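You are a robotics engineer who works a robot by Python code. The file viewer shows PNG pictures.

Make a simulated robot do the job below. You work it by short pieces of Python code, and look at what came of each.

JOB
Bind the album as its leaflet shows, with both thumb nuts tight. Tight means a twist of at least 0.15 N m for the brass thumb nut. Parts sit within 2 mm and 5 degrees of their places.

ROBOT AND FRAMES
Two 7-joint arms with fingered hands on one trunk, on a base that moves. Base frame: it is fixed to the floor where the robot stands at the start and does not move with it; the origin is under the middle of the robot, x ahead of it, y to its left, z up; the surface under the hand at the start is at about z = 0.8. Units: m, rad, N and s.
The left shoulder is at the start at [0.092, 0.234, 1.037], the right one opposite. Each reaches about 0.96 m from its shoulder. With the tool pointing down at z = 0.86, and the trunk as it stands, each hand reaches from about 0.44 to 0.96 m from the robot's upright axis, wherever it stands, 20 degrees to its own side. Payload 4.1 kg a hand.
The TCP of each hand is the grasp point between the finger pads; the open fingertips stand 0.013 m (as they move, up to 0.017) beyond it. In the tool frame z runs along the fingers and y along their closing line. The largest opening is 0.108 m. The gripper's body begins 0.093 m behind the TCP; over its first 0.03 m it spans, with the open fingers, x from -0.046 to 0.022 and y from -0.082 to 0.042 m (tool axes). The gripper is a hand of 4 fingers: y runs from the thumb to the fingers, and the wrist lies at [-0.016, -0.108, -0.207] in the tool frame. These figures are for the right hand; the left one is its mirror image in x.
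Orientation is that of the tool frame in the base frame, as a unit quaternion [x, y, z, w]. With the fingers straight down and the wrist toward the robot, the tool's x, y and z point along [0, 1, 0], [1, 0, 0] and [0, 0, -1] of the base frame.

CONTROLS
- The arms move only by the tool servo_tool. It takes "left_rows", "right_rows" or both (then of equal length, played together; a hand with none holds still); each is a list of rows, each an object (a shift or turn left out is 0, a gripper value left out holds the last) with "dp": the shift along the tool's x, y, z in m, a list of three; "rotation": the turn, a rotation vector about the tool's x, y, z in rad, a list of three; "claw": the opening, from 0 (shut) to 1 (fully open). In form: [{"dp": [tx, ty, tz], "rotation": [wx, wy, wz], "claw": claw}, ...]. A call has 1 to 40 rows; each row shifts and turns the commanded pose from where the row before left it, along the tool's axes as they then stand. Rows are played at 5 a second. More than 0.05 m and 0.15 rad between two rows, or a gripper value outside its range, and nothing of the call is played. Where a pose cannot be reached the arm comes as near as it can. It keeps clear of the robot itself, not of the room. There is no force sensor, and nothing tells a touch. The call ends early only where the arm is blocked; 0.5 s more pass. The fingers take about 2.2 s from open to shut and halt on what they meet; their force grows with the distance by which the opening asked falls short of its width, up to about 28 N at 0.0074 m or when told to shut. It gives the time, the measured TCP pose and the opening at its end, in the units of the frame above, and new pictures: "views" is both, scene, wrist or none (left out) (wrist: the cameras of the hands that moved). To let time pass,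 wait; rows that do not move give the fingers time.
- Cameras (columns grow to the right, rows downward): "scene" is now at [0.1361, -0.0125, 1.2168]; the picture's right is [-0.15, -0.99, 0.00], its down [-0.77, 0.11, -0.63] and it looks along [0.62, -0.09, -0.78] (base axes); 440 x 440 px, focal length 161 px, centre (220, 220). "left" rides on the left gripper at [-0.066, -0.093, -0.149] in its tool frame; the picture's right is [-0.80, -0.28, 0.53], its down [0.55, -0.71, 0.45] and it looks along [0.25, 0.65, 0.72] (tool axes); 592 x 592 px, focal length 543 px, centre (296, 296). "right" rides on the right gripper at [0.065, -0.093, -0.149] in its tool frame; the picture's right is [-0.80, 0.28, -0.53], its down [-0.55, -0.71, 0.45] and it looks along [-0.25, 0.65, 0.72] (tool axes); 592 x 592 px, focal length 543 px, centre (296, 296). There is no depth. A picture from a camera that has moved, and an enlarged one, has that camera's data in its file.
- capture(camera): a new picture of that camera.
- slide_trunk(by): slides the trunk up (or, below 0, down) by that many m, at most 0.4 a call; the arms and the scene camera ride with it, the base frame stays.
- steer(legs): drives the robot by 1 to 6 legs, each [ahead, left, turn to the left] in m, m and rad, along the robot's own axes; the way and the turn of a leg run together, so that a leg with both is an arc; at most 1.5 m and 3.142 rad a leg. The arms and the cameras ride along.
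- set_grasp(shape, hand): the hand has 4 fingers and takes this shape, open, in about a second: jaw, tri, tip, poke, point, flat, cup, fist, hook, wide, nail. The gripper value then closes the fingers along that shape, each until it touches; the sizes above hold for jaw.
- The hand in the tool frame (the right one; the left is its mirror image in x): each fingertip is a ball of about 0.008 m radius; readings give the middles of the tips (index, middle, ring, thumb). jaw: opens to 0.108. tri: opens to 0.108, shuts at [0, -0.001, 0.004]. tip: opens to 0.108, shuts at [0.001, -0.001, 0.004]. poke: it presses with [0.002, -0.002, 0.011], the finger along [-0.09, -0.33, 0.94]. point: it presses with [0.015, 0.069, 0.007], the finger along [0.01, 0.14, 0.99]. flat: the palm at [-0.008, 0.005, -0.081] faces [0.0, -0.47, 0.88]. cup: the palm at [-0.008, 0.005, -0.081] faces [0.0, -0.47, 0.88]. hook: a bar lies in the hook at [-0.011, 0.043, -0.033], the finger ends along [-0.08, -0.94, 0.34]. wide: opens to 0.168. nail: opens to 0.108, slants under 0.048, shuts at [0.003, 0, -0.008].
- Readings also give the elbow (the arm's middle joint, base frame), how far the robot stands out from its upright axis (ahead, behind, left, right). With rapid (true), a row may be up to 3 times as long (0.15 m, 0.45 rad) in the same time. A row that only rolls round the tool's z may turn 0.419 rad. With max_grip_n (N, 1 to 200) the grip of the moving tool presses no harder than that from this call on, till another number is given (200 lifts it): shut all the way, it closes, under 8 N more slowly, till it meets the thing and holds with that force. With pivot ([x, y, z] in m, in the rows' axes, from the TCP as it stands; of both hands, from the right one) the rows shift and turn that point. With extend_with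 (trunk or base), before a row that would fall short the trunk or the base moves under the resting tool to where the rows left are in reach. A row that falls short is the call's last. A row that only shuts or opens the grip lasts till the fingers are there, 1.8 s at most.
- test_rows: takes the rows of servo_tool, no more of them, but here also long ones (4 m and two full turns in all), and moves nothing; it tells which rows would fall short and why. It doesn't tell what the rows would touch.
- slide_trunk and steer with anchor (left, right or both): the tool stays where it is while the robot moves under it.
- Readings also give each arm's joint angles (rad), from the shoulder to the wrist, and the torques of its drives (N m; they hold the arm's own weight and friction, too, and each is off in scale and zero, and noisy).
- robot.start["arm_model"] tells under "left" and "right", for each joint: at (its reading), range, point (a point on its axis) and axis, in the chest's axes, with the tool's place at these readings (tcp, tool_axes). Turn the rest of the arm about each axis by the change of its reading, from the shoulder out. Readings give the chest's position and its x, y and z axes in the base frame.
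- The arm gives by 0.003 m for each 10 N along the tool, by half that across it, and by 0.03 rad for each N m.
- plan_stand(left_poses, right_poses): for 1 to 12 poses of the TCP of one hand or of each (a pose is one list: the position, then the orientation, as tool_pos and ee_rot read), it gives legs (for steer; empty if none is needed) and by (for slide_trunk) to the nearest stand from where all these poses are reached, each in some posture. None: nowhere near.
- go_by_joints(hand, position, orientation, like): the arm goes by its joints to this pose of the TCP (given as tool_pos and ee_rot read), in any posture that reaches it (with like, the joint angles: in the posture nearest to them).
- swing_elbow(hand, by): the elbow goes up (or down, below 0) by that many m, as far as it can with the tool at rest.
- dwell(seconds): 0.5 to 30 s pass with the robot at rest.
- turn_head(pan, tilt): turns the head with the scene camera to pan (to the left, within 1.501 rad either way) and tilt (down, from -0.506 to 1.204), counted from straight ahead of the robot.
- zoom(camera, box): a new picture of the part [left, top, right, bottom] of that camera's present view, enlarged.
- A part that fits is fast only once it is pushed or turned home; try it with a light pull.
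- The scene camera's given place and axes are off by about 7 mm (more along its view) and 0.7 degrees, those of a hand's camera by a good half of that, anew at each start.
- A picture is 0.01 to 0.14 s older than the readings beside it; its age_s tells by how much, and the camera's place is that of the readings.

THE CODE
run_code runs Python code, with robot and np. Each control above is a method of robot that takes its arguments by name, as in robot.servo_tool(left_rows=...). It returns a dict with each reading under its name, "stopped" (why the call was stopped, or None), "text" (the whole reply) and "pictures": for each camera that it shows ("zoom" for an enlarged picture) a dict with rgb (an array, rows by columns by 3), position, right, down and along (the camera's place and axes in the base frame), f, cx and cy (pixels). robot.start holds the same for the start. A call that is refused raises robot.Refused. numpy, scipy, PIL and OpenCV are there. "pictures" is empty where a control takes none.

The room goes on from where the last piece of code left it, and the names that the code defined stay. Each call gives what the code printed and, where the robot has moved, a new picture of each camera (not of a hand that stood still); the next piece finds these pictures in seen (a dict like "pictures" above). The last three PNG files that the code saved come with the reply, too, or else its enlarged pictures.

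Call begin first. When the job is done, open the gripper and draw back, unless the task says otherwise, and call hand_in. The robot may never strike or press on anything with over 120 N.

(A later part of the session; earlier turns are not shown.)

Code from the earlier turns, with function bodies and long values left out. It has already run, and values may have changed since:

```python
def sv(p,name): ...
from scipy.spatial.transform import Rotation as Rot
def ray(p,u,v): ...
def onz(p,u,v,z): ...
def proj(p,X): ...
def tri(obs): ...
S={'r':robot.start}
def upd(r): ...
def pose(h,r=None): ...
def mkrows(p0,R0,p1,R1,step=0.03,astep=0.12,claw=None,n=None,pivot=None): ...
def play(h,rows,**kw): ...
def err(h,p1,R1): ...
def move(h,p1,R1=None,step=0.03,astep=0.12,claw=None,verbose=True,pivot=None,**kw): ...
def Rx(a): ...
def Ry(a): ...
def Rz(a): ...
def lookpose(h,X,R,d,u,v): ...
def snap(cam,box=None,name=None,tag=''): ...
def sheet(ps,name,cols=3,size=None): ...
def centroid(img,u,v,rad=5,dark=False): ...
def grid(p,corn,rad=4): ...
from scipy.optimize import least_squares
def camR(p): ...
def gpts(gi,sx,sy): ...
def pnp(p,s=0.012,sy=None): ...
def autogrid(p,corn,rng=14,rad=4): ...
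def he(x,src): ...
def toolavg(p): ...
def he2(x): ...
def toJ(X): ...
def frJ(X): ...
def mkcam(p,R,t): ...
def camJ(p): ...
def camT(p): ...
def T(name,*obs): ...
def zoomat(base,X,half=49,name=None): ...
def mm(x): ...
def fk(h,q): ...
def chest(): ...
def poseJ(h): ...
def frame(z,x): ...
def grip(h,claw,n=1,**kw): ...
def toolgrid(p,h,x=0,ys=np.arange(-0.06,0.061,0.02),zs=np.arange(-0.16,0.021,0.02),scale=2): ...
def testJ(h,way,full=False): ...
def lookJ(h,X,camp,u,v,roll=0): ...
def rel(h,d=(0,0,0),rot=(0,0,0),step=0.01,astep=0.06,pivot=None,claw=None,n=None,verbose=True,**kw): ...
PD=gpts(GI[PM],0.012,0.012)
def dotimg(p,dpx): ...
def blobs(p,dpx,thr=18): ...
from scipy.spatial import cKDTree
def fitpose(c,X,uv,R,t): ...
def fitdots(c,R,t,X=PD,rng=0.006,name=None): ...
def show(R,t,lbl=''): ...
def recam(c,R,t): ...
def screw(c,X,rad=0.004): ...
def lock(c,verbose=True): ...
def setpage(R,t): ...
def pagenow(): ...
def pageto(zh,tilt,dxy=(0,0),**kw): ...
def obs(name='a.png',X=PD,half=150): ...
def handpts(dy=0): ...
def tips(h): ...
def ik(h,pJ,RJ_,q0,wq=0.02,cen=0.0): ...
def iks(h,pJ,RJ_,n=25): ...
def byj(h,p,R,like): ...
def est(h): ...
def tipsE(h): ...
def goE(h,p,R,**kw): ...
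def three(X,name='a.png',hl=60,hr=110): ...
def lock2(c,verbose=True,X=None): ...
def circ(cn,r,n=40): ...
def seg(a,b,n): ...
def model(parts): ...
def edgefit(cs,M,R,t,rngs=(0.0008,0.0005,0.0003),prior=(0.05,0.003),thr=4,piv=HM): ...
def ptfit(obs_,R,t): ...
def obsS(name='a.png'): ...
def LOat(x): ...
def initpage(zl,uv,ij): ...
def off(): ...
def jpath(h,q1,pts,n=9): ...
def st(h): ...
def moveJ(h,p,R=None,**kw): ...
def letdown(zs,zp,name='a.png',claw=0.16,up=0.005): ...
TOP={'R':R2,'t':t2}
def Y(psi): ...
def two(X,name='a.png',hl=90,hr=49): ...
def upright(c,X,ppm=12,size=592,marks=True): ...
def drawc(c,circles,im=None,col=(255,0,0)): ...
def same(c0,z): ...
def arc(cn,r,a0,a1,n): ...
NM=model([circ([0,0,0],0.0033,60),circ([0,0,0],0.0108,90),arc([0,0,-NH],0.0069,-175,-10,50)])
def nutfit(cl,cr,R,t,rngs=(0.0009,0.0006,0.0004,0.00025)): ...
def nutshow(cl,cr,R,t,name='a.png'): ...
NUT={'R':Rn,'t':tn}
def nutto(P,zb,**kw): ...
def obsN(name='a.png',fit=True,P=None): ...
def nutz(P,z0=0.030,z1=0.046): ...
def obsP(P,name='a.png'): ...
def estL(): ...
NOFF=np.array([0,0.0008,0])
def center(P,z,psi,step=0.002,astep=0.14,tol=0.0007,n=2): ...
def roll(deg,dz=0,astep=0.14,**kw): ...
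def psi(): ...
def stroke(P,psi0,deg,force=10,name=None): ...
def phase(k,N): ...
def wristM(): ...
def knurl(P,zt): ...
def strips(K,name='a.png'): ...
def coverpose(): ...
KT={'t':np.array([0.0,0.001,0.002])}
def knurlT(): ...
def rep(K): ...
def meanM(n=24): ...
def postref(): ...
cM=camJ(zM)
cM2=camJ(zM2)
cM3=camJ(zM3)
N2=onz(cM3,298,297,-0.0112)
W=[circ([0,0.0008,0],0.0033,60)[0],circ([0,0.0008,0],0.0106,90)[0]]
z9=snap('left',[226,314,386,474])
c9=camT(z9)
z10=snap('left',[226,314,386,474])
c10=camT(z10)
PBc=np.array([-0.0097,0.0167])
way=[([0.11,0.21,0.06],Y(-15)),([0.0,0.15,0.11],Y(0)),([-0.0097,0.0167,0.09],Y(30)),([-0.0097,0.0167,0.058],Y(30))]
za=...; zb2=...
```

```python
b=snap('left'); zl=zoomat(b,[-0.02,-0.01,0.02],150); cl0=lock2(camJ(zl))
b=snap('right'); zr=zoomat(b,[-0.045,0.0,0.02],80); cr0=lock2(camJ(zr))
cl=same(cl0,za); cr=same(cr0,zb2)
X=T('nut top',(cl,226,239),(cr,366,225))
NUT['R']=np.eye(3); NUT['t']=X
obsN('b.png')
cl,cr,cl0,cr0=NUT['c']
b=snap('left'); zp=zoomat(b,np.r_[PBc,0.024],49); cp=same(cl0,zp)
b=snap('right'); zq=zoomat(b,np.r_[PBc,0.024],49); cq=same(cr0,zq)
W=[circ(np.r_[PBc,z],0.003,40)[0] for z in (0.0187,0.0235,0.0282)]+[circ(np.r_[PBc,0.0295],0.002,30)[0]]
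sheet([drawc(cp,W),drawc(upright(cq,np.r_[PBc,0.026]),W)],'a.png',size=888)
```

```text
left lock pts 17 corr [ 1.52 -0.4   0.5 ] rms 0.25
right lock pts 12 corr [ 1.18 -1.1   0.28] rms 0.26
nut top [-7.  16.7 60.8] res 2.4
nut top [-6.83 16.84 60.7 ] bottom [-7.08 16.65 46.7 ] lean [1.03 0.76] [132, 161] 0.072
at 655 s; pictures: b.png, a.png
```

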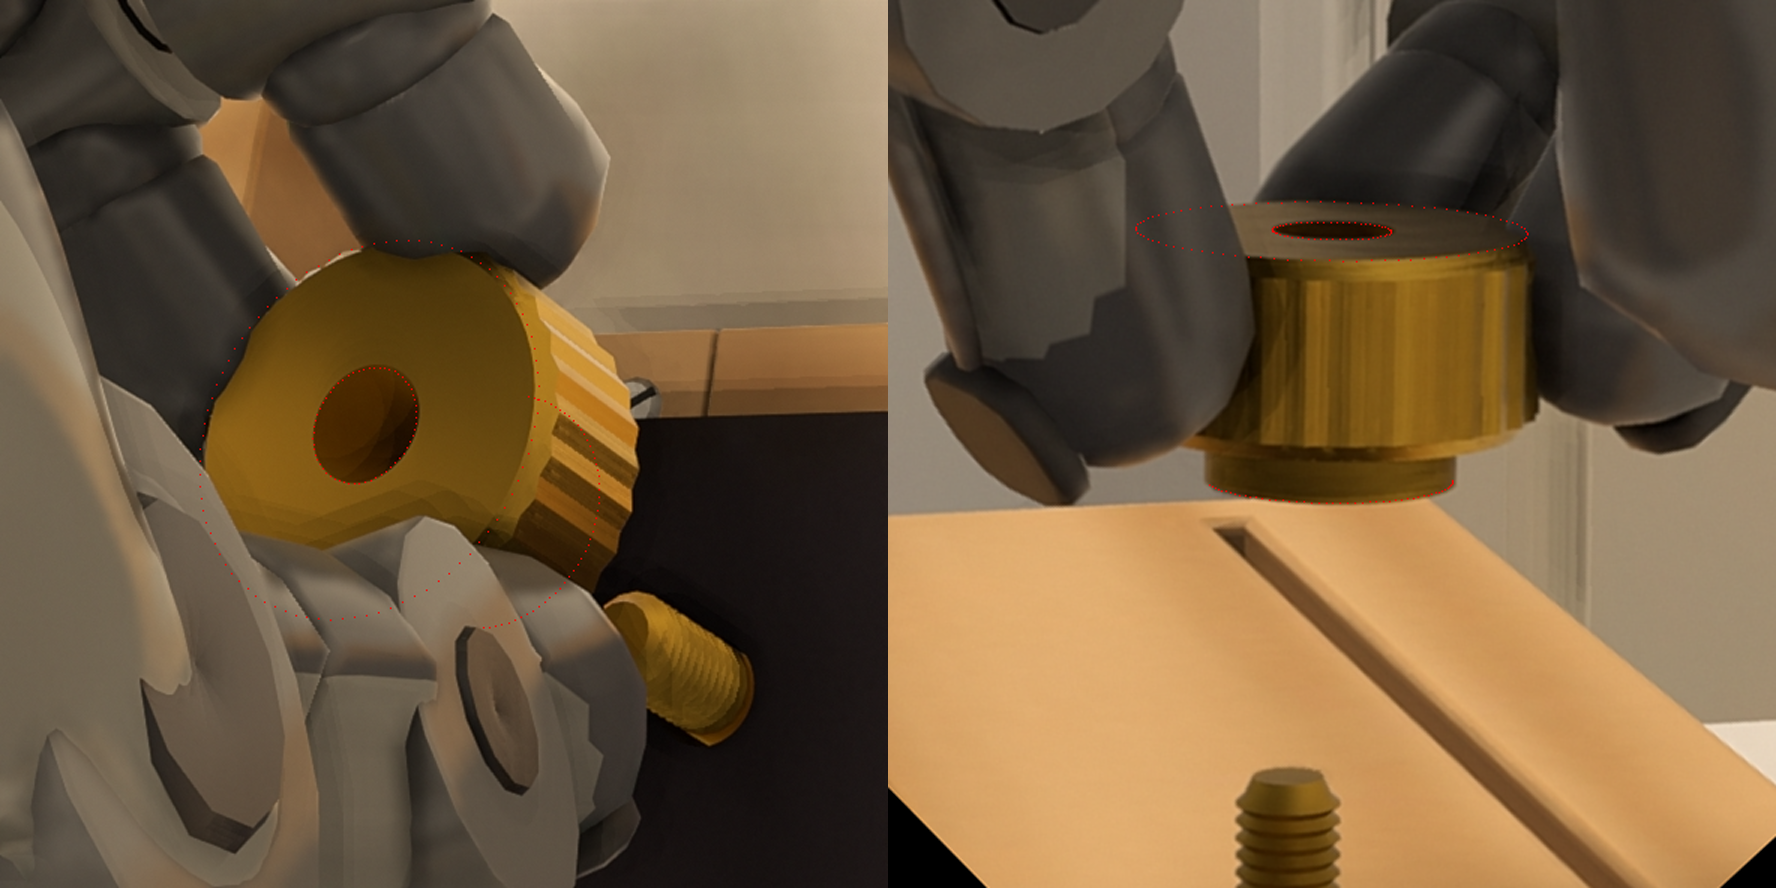

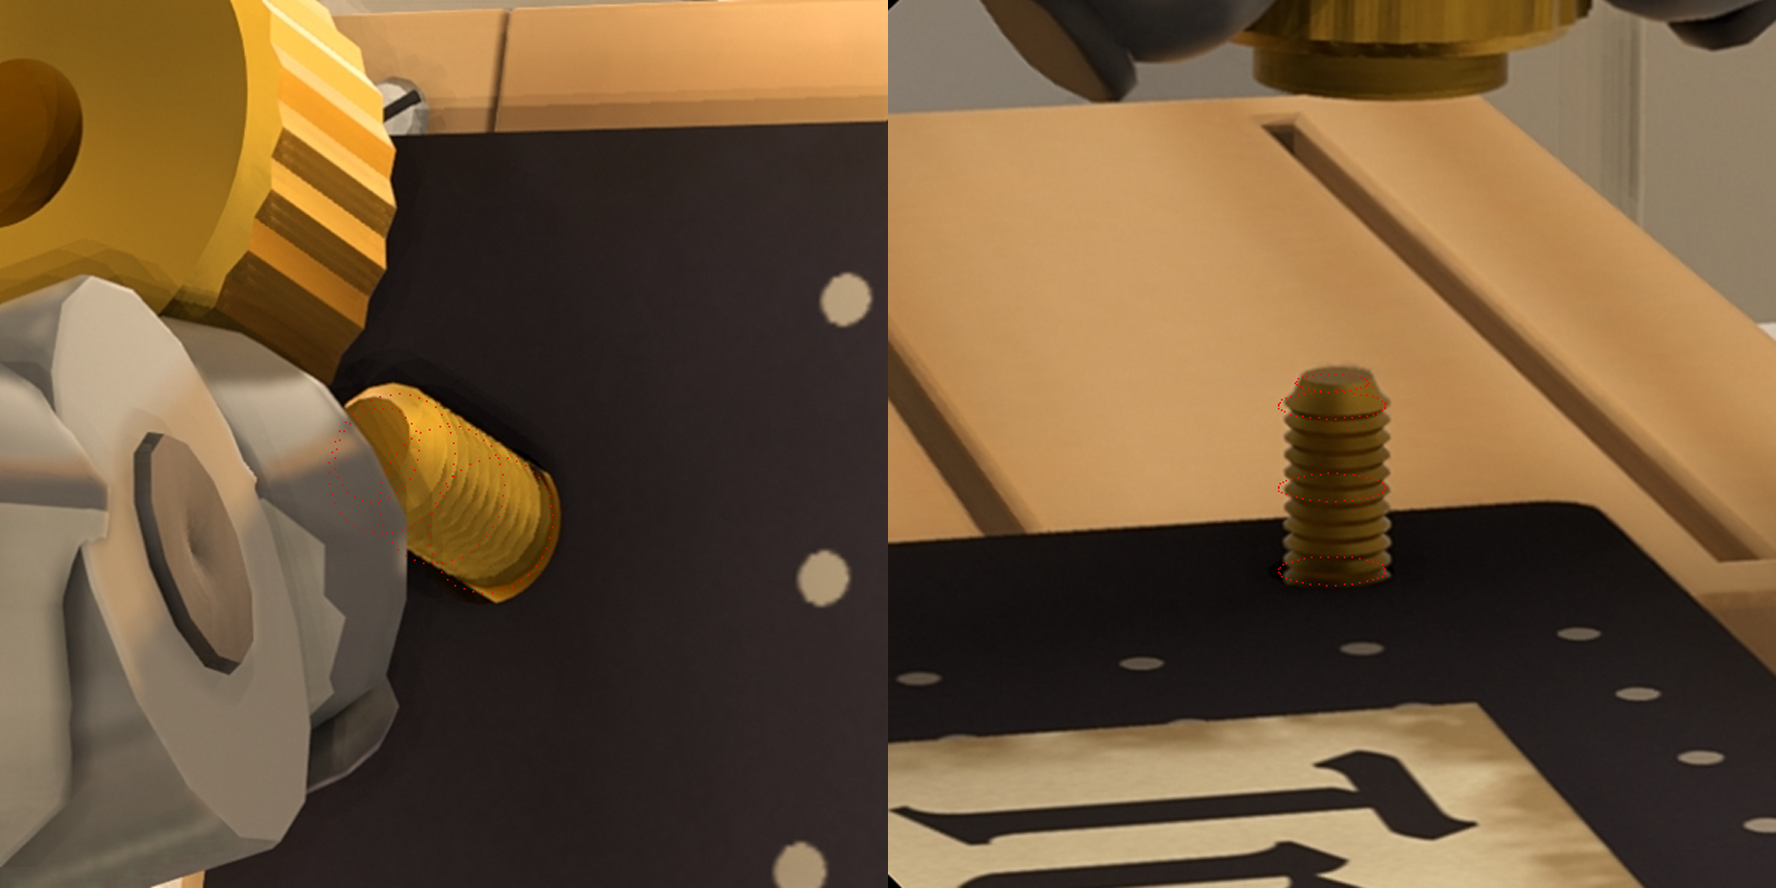

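```python
PBc=np.array([-0.0094,0.0167])
nutto(PBc,0.0325,step=0.003)
obsN('a.png')
```

```text
left J [-12.27  15.19  46.94] err [-0.9 -1.3  0.6] [0.09 0.25 0.11] open 0.014 t 657.1
nut top [-9.92 16.03 46.38] bottom [-9.94 16.14 32.38] lean [ 0.09 -0.44] [126, 160] 0.061
at 657 s; pictures: scene, left, a.png
```

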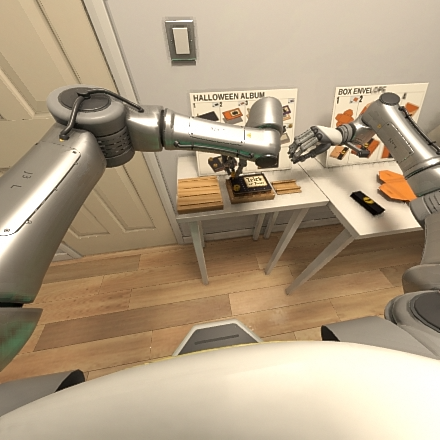

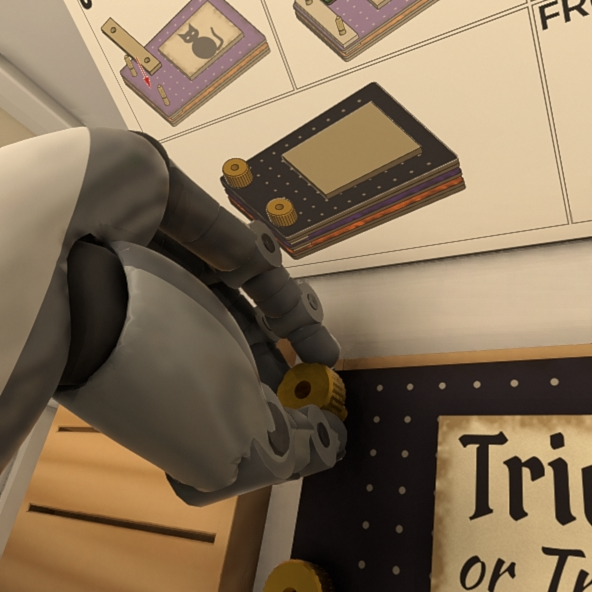

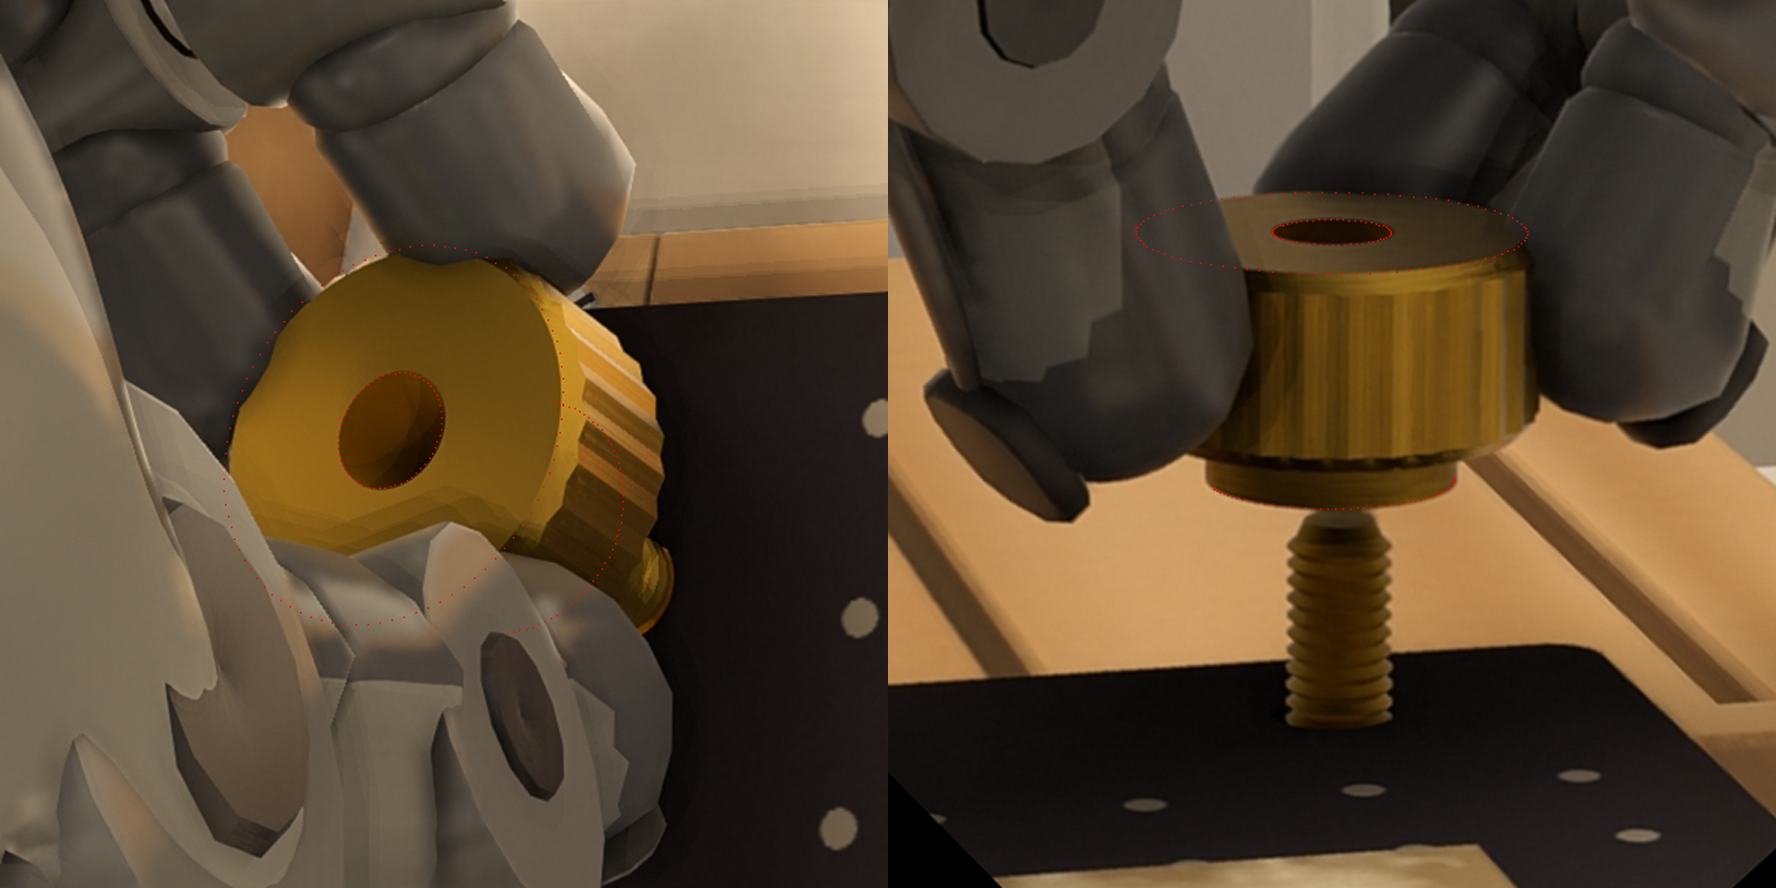

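```python
nutto(PBc,0.0308,step=0.001); obsN(None)
nutto(PBc,0.0275,step=0.001); obsN('a.png'); print(S['r']['left_fingertips'])
```

```text
left J [-11.21  16.46  44.54] err [ 0.5  0.6 -0.8] [ 0.19  0.14 -0.11] open 0.0131 t 658.0
nut top [-8.97 17.14 43.61] bottom [-8.99 16.95 29.61] lean [0.11 0.77] [129, 100] 0.1
left J [-11.64  15.23  43.74] err [ 0.  -0.8  1.3] [-0.27  0.01  0.  ] open 0.0142 t 659.1
nut top [-8.44 15.95 42.02] bottom [-9.54 14.79 28.11] lean [4.51 4.75] [73, 67] 0.101
[[-0.0106, 0.0139, 0.0039], [0.009, 0.012, 0.0044], [0.0287, -0.0048, -0.0707], [0.0, -0.0149, 0.0023]]
at 659 s; pictures: scene, left, a.png
```

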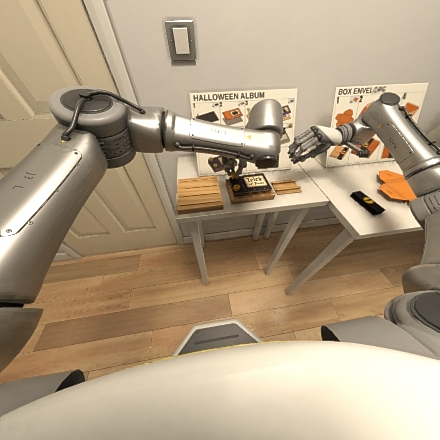

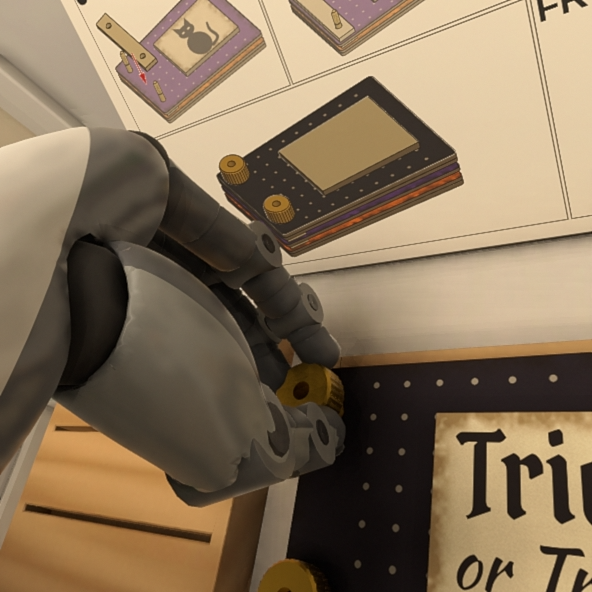

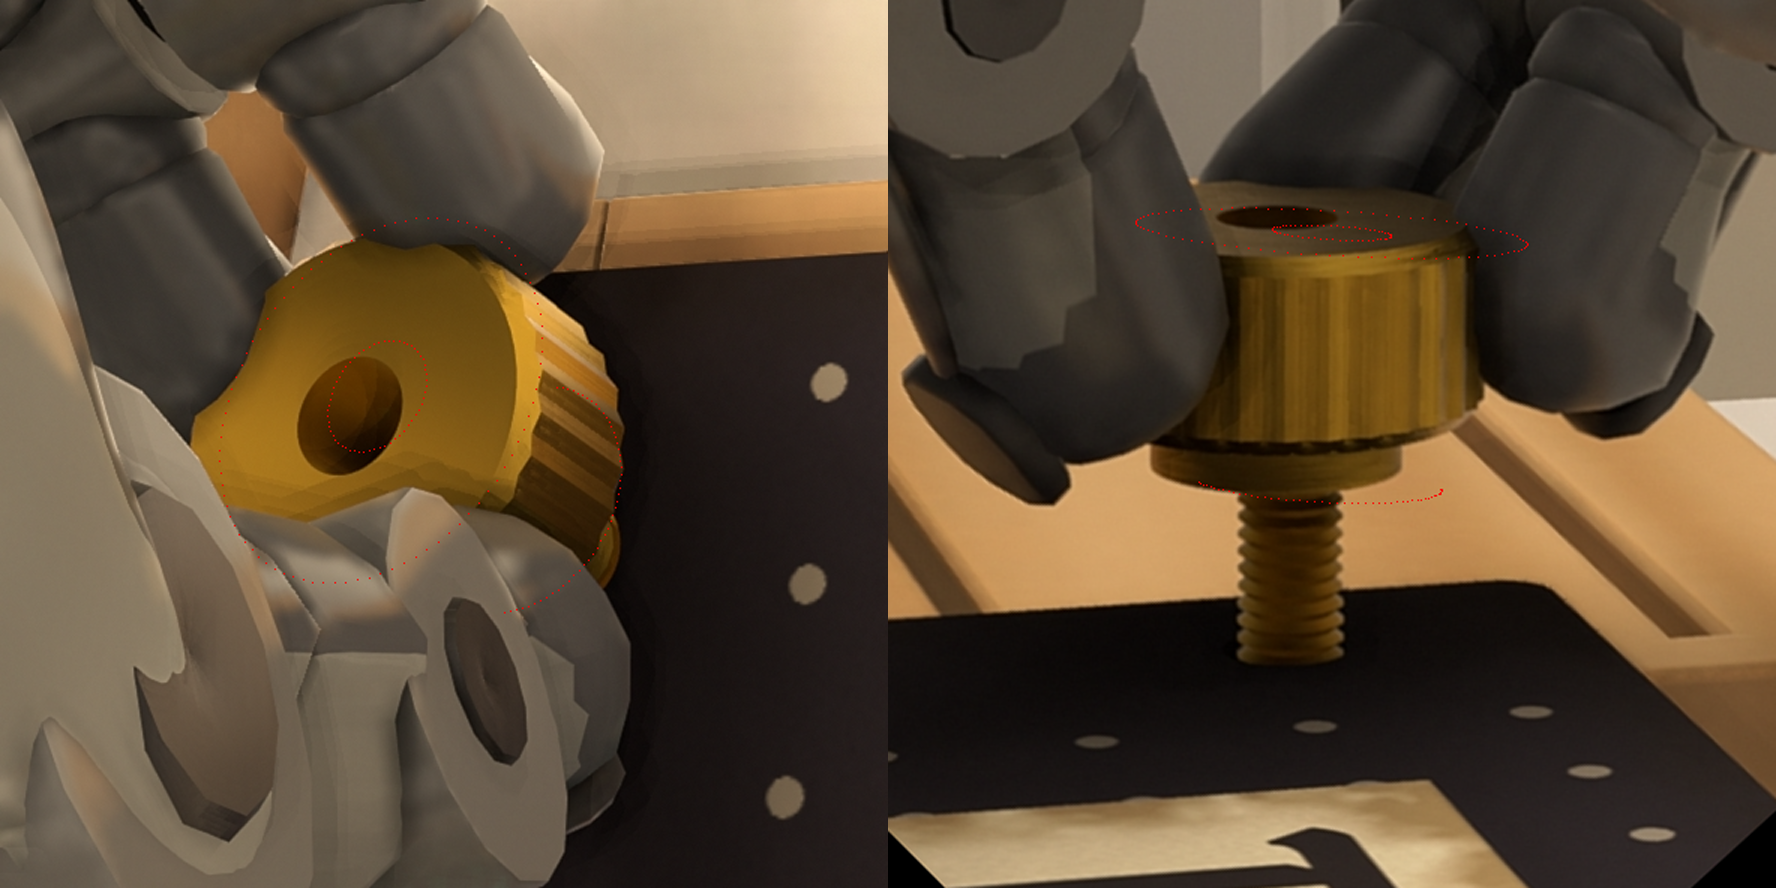

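```python
b=snap('left'); zl=zoomat(b,[-0.02,-0.01,0.02],150); cl0=lock2(camJ(zl)); za=zoomat(b,[-0.0094,0.0167,0.036],70)
b=snap('right'); zr=zoomat(b,[-0.045,0.0,0.02],80); cr0=lock2(camJ(zr)); zb2=zoomat(b,[-0.0094,0.0167,0.036],49)
cl=same(cl0,za); cr=same(cr0,zb2)
best=None
for dx in (-0.002,-0.001,0):
    for dz in (0.042,0.0435):
        R,t=nutfit(cl,cr,np.eye(3),np.array([-0.0094+dx,0.016,dz]))
print(mm(estL()[0]))
W=[circ(np.r_[PBc,z],0.003,40)[0] for z in (0.0187,0.0235)]
sheet([drawc(cl0,[PD@TOP['R'].T+TOP['t']]),drawc(cr0,[PD@TOP['R'].T+TOP['t']]+W)],'a.png',size=888)
```

```text
left lock pts 15 corr [ 1.18  0.25 -0.17] rms 0.03
right lock pts 1 corr [0.41 0.08 0.26] rms 0.01
nut top [-11.11  16.42  41.56] bottom [-11.15  16.03  27.57] lean [0.18 1.57] [66, 64] 0.085
nut top [-11.66  15.43  43.13] bottom [-11.77  15.17  29.13] lean [0.45 1.03] [61, 146] 0.03
nut top [-10.3   16.3   41.68] bottom [-11.18  15.93  27.71] lean [3.58 1.53] [79, 52] 0.102
nut top [-9.86 17.22 42.5 ] bottom [-9.81 16.69 28.51] lean [-0.24  2.17] [128, 86] 0.091
nut top [-9.69 15.99 41.85] bottom [-9.34 15.25 27.87] lean [-1.41  3.02] [81, 44] 0.084
nut top [-9.86 17.2  42.5 ] bottom [-9.8  16.66 28.51] lean [-0.24  2.25] [125, 85] 0.086
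[-10.51  15.97  43.31]
at 659 s; pictures: a.png
```

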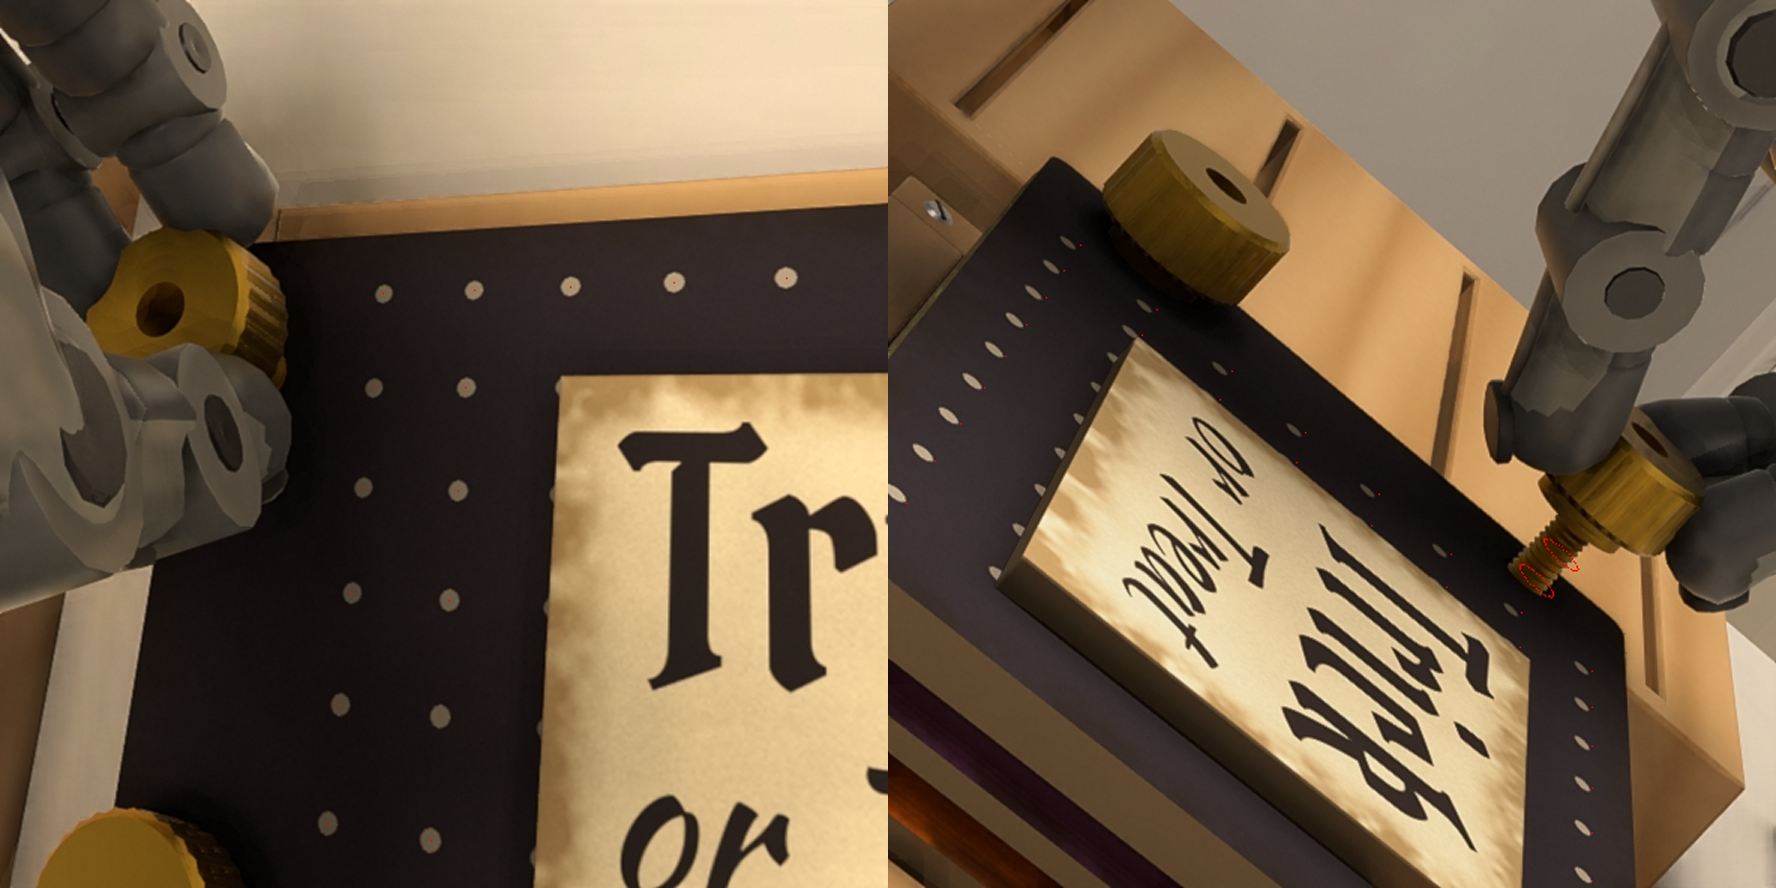

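```python
lock2_old=lock2
def lock2(c,verbose=True,X=None):
    "correct a camera by the dots of the top cover (coarse image-shift search first)"
    XD=(PD if X is None else X)@TOP['R'].T+TOP['t']; s=c['f']/np.linalg.norm(XD.mean(0)-c['position'])
    B=blobs(c,0.0024*s); Rc=np.array([c['right'],c['down'],c['along']]).T
    if len(B)<4: print('no lock'); return c
    tr=cKDTree(B); q=proj(c,XD); g=np.arange(-0.004,0.00401,0.0002)*s
    sh=np.array([(a,b) for a in g for b in g]); d=tr.query((q[None]+sh[:,None]).reshape(-1,2))[0].reshape(len(sh),-1)
    sc_=np.exp(-(d/(0.0005*s))**2).sum(1); s0=sh[sc_.argmax()]
    mk=lambda x:mkcam(c,Rot.from_rotvec(x[:3]).as_matrix()@Rc,c['position']+x[3:]); x=np.zeros(6)
    for k,tol in enumerate((0.0009,0.0007,0.0005)):
        d,i=tr.query(q+s0 if k==0 else proj(mk(x),XD)); ok=d<tol*s
        if ok.sum()<3: print('no lock'); return c
        Xs=XD[ok]; uv=B[i[ok]]
        so=least_squares(lambda x:np.r_[(proj(mk(x),Xs)-uv).ravel()/s/0.00012,x[:3]/0.0012,x[3:]/0.0006],x,x_scale=1e-3,loss='soft_l1',f_scale=2); x=so.x
    if verbose or len(Xs)<6: print(c['cam'],'lock pts',len(Xs),'corr',mm(x[3:]),'rms',np.round(so.fun[:-6].std()*0.12,2))
    return mk(x)
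cr0=lock2(camJ(zr)); cl0=lock2(camJ(zl)); cl=same(cl0,za); cr=same(cr0,zb2)
NUT['R'],NUT['t']=nutfit(cl,cr,np.eye(3),np.array([-0.0098,0.0165,0.0428]))
W=[circ(np.r_[PBc,z],0.003,40)[0] for z in (0.0187,0.0235)]+[NM[0]@NUT['R'].T+NUT['t']]
sheet([drawc(cl,W),drawc(upright(cr,np.r_[PBc,0.03]),W)],'a.png',size=888)
```

```text
right lock pts 20 corr [ 1.72 -0.26 -1.46] rms 0.05
left lock pts 15 corr [ 1.18  0.25 -0.17] rms 0.03
nut top [-10.06  16.48  43.51] bottom [-10.15  16.3   29.51] lean [0.33 0.71] [111, 145] 0.05
at 659 s; pictures: a.png
```

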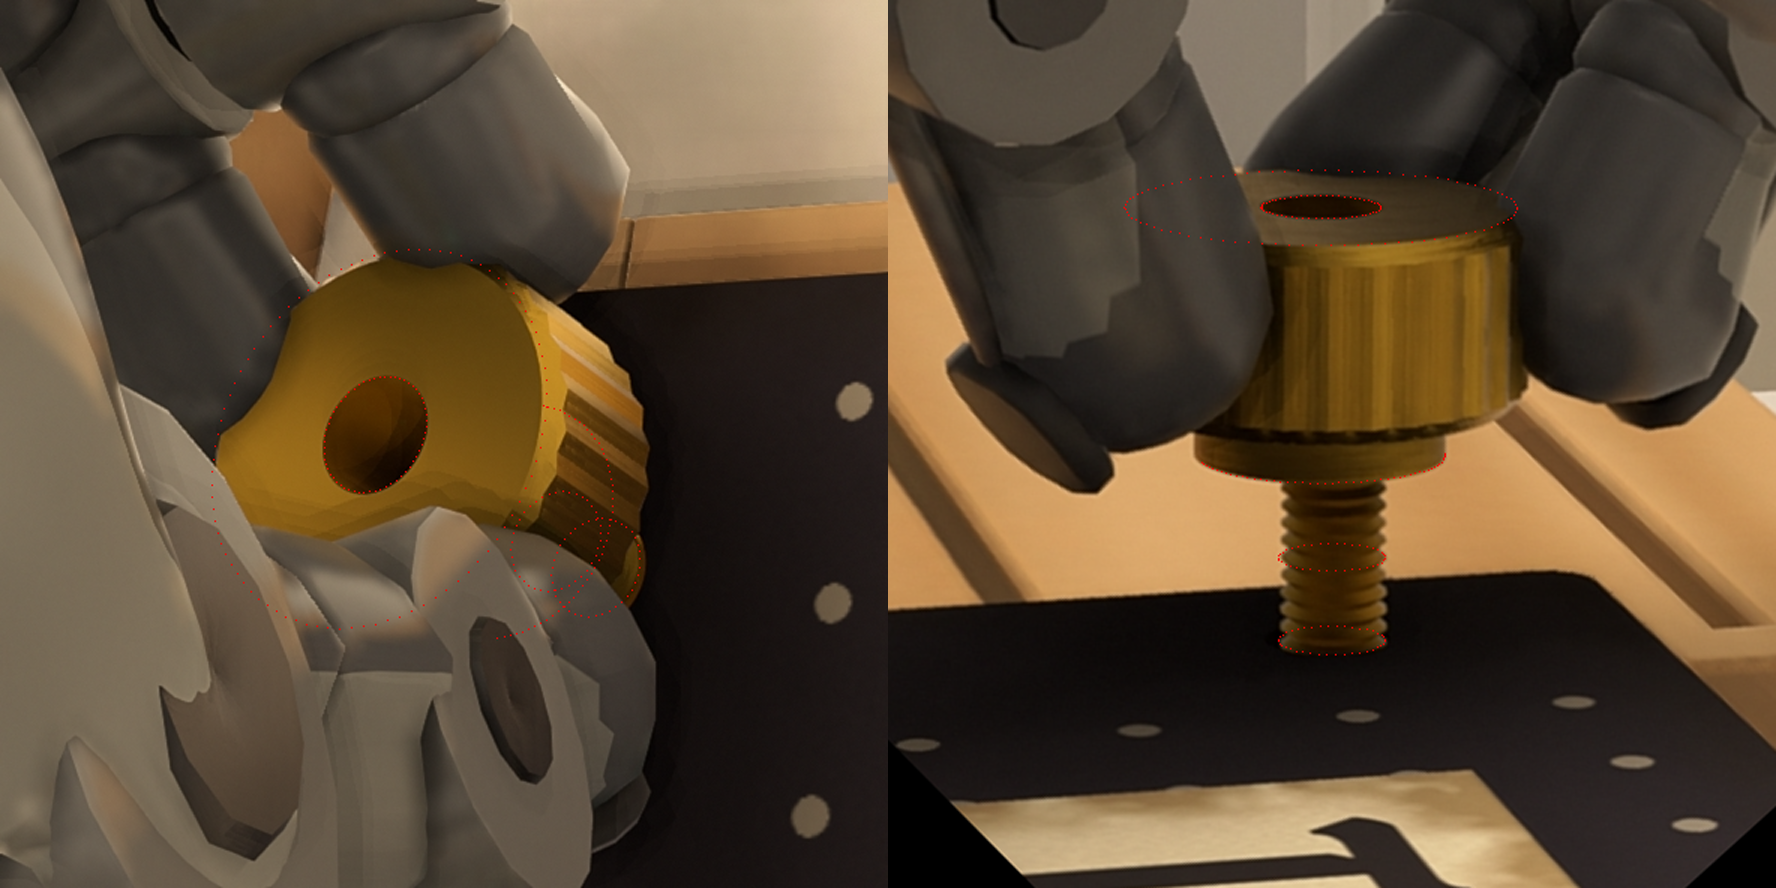

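```python
PBc=np.array([-0.00935,0.0167])
nutto(PBc,0.0305,step=0.001); obsN('a.png'); print(S['r']['left_fingertips'])
```

```text
left J [-11.53  16.03  43.54] err [-0.6  0.6 -1.2] [-0.15 -0.24 -0.  ] open 0.0126 t 660.0
nut top [-9.6  16.77 43.79] bottom [-9.16 17.01 29.8 ] lean [-1.78 -1.01] [110, 150] 0.06
[[-0.0106, 0.0139, 0.0039], [0.009, 0.012, 0.0044], [0.0287, -0.0048, -0.0707], [-0.0001, -0.0149, 0.004]]
at 660 s; pictures: scene, a.png
```

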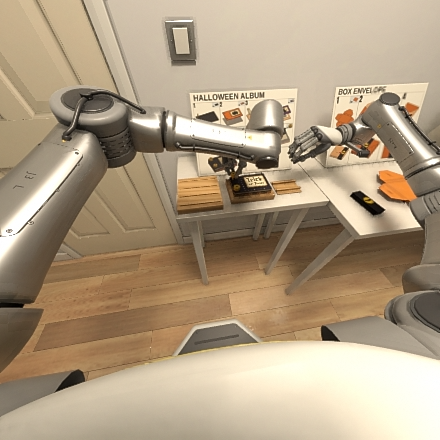

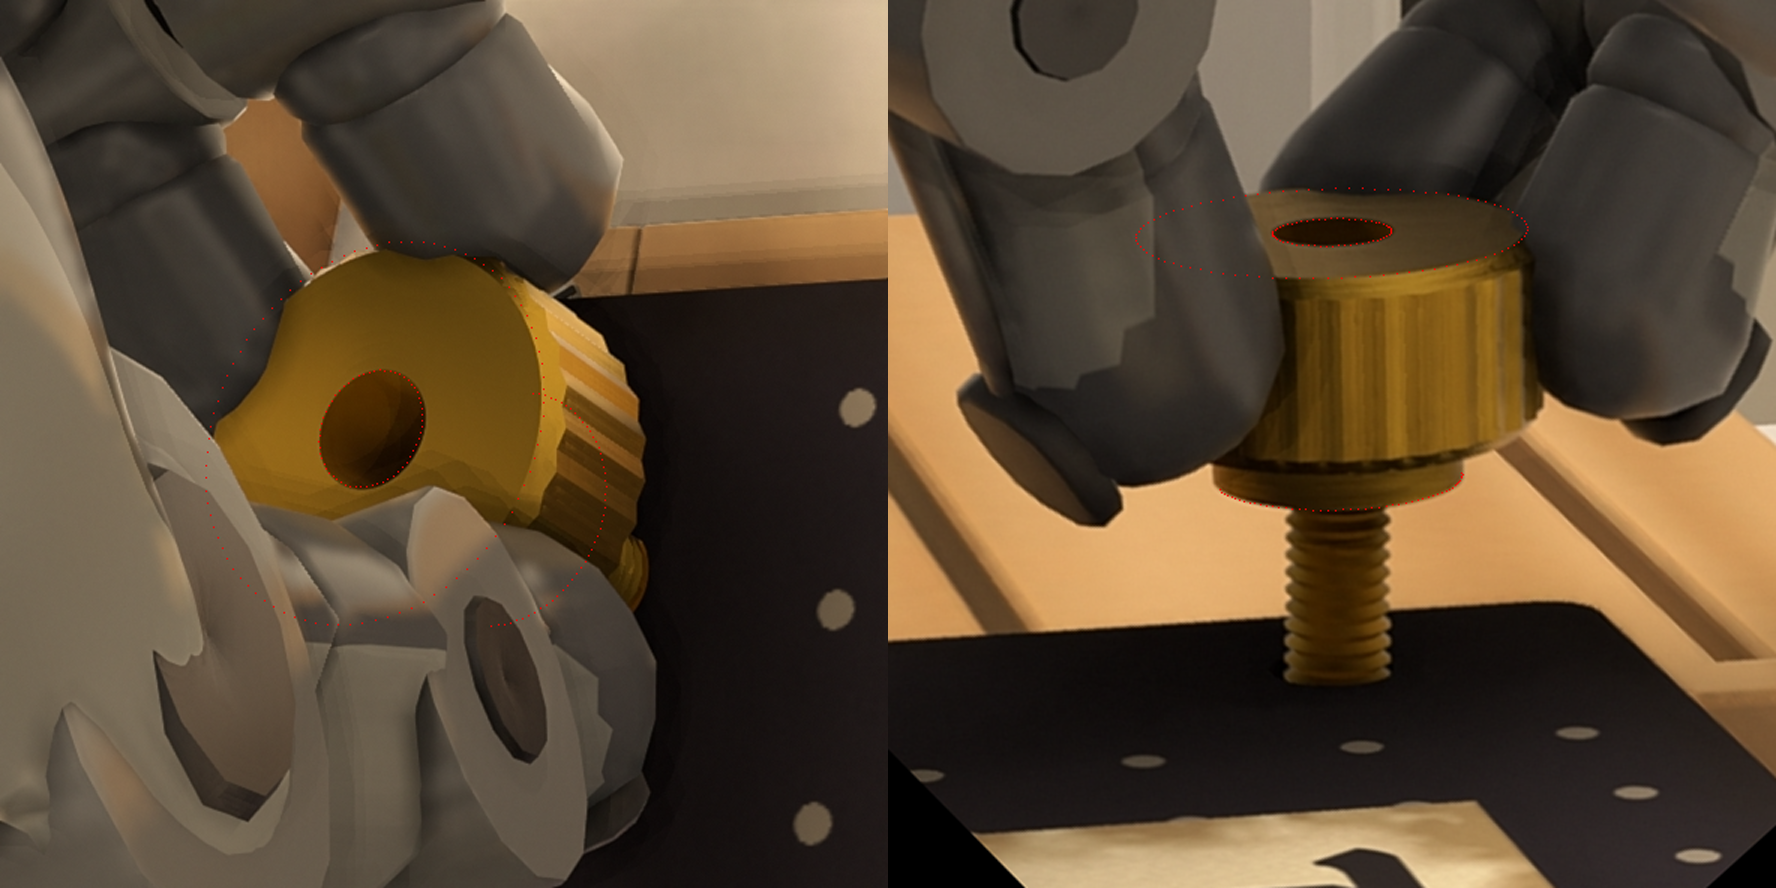

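```python
nutto(PBc,0.0272,step=0.0007); obsN('a.png'); print(S['r']['left_fingertips'])
```

```text
left J [-11.23  16.78  41.34] err [0.1 0.8 0.3] [ 0.18  0.15 -0.14] open 0.0114 t 661.3
nut top [-9.45 17.22 41.63] bottom [-9.4  17.37 27.63] lean [-0.18 -0.62] [97, 150] 0.057
[[-0.0106, 0.0139, 0.0039], [0.009, 0.012, 0.0044], [0.0287, -0.0048, -0.0707], [-0.0001, -0.0149, 0.004]]
at 661 s; pictures: scene, a.png
```

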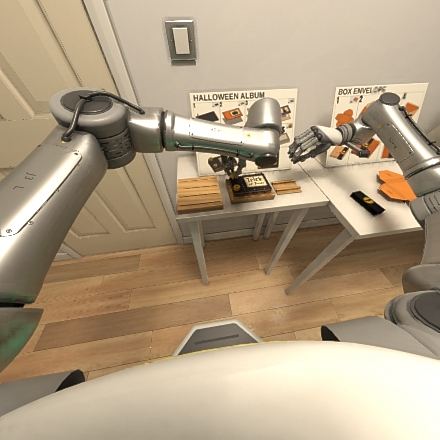

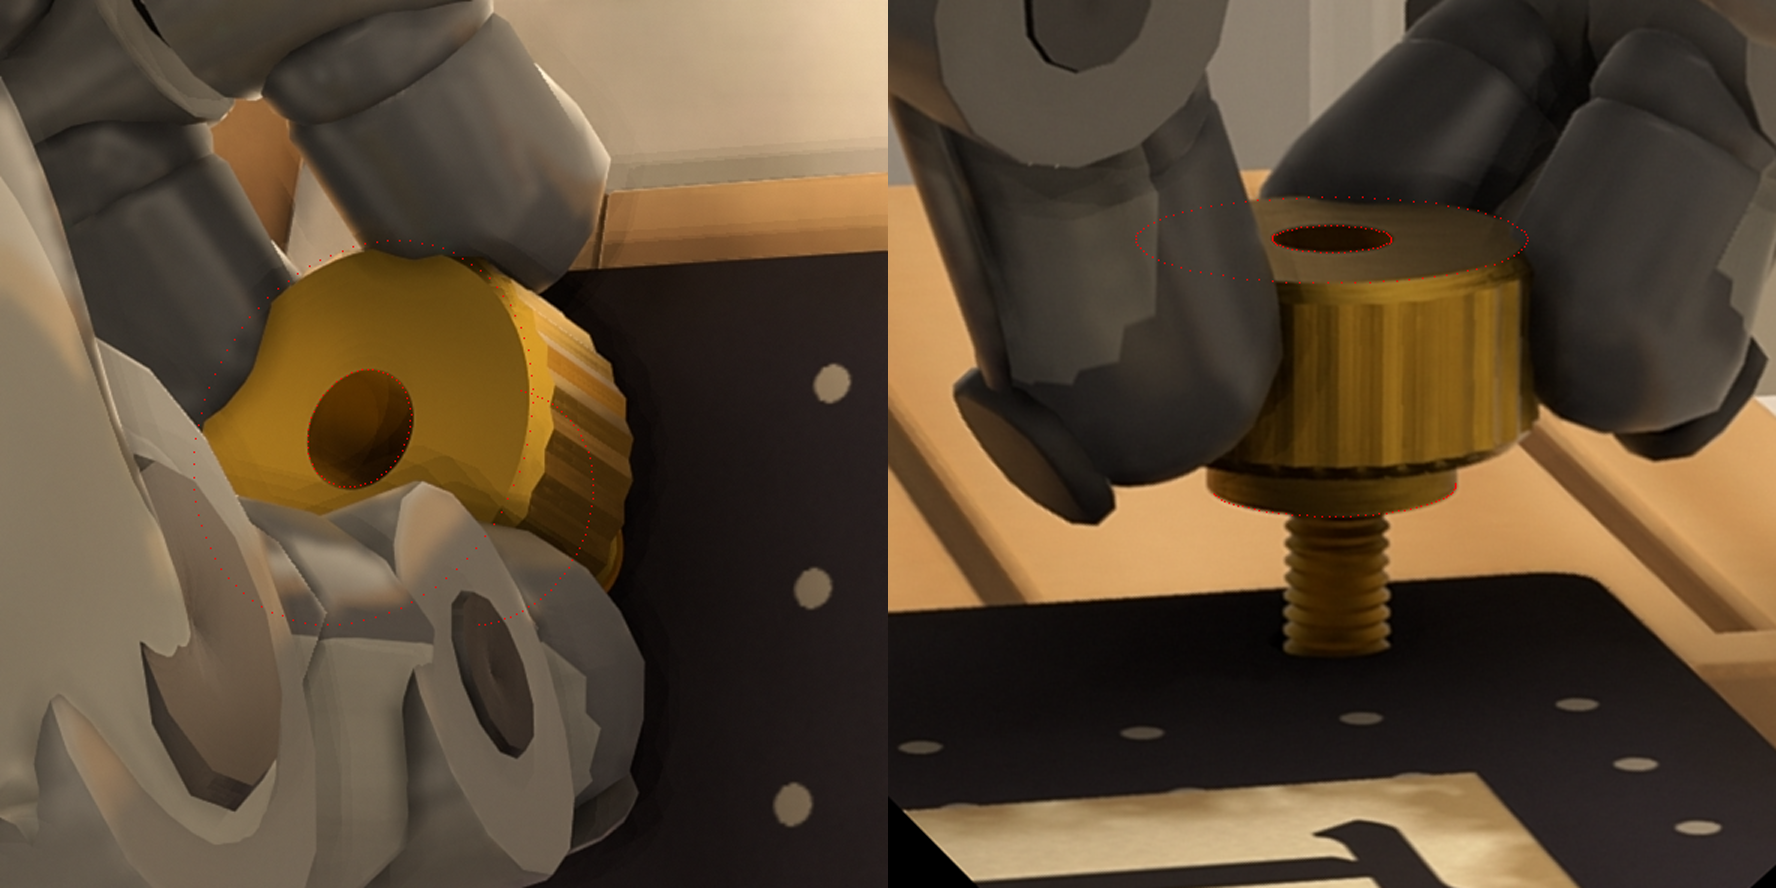

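```python
PBc=np.array([-0.00935,0.0169])
nutto(PBc,0.0245,step=0.0008); obsN(None); print(mm(estL()[0]))
nutto(PBc,0.0215,step=0.0008); obsN('a.png'); print(S['r']['left_fingertips'],mm(estL()[0]))
```

```text
left J [-9.84 17.35 37.14] err [ 1.3  0.9 -1.1] [0.18 0.   0.15] open 0.0126 t 662.6
nut top [-8.96 17.42 38.03] bottom [-9.06 17.53 24.03] lean [ 0.43 -0.44] [101, 144] 0.044
[-9.14 17.   38.  ]
left J [-10.22  15.89  35.84] err [ 0.  -0.9  1.2] [ 0.09 -0.03 -0.15] open 0.0134 t 663.9
nut top [-9.2  17.1  35.93] bottom [-9.15 17.01 21.93] lean [-0.21  0.34] [111, 150] 0.064
[[-0.0106, 0.0139, 0.0039], [0.009, 0.012, 0.0044], [0.0287, -0.0048, -0.0707], [-0.0001, -0.0149, 0.004]] [-9.42 16.42 36.  ]
at 664 s; pictures: scene, left, a.png
```

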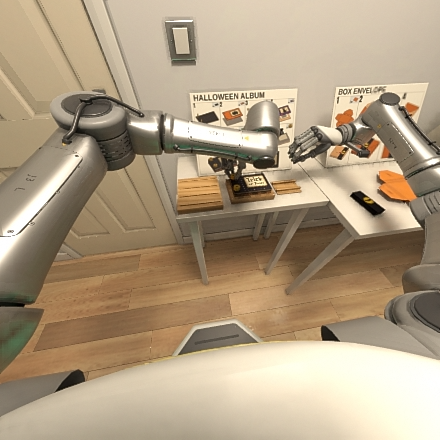

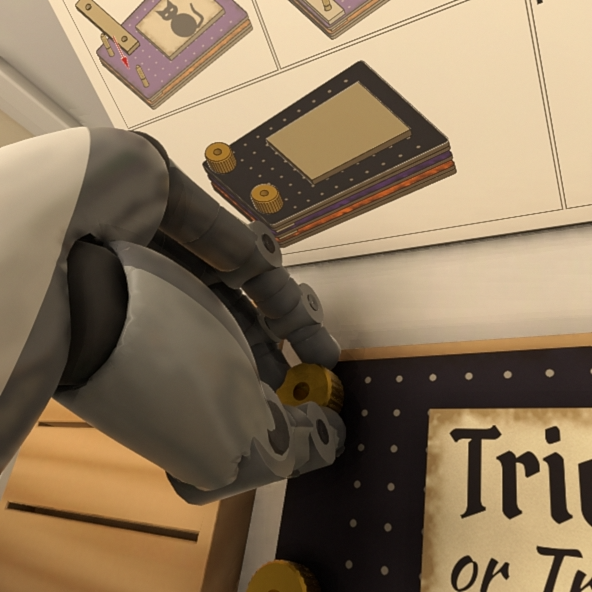

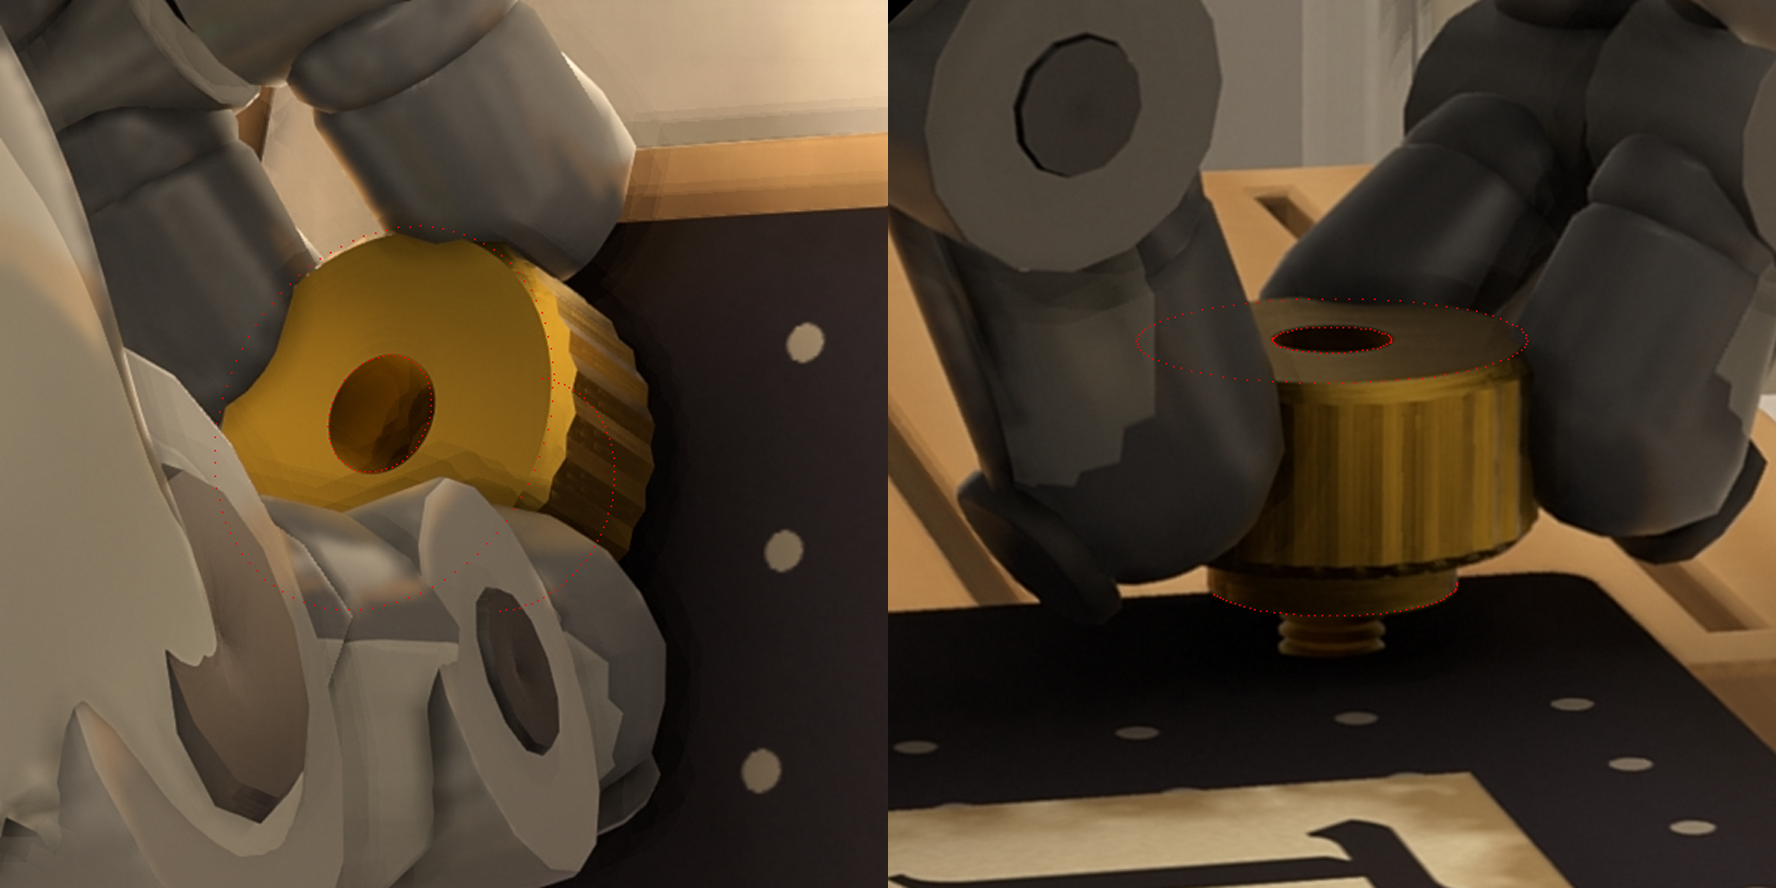

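```python
PBc=np.array([-0.0093,0.0169])
print(psi()); st('left')
print(testJ('left',[(np.r_[PBc,0.035],Y(a)) for a in (0,-30,-60,-90,-120,-140)]))
roll(60,0.0008); obsN(None); print(psi(),mm(estL()[0]))
roll(80,0.0003); obsN('a.png'); print(psi(),mm(estL()[0]),S['r']['left_fingertips']); st('left')
```

```text
30.084817651729438
left [-10.22  15.89  35.84] [ 1.768  0.25  -1.47   1.545  1.215 -1.726  2.168] elbow [-0.188  0.316  0.275]
[2, 4, 6, 8, 10, 11] every row is in reach
True
nut top [-9.18 17.04 35.81] bottom [-9.32 17.13 21.81] lean [ 0.54 -0.35] [100, 141] 0.061
-30.01112806297443 [-9.64 16.85 35.36]
nut top [-9.16 16.7  35.57] bottom [-9.17 16.77 21.57] lean [ 0.02 -0.29] [114, 60] 0.059
-110.12394025495487 [-9.47 17.05 35.36] [[-0.0091, 0.013, 0.0035], [0.0109, 0.0125, 0.003], [0.0287, -0.0048, -0.0707], [-0.0001, -0.0149, 0.004]]
left [-9.64 16.15 35.74] [ 1.573  0.38  -1.122  1.237  1.998 -1.241 -0.798] elbow [-0.174  0.385  0.225]
at 668 s; pictures: scene, left, a.png
```

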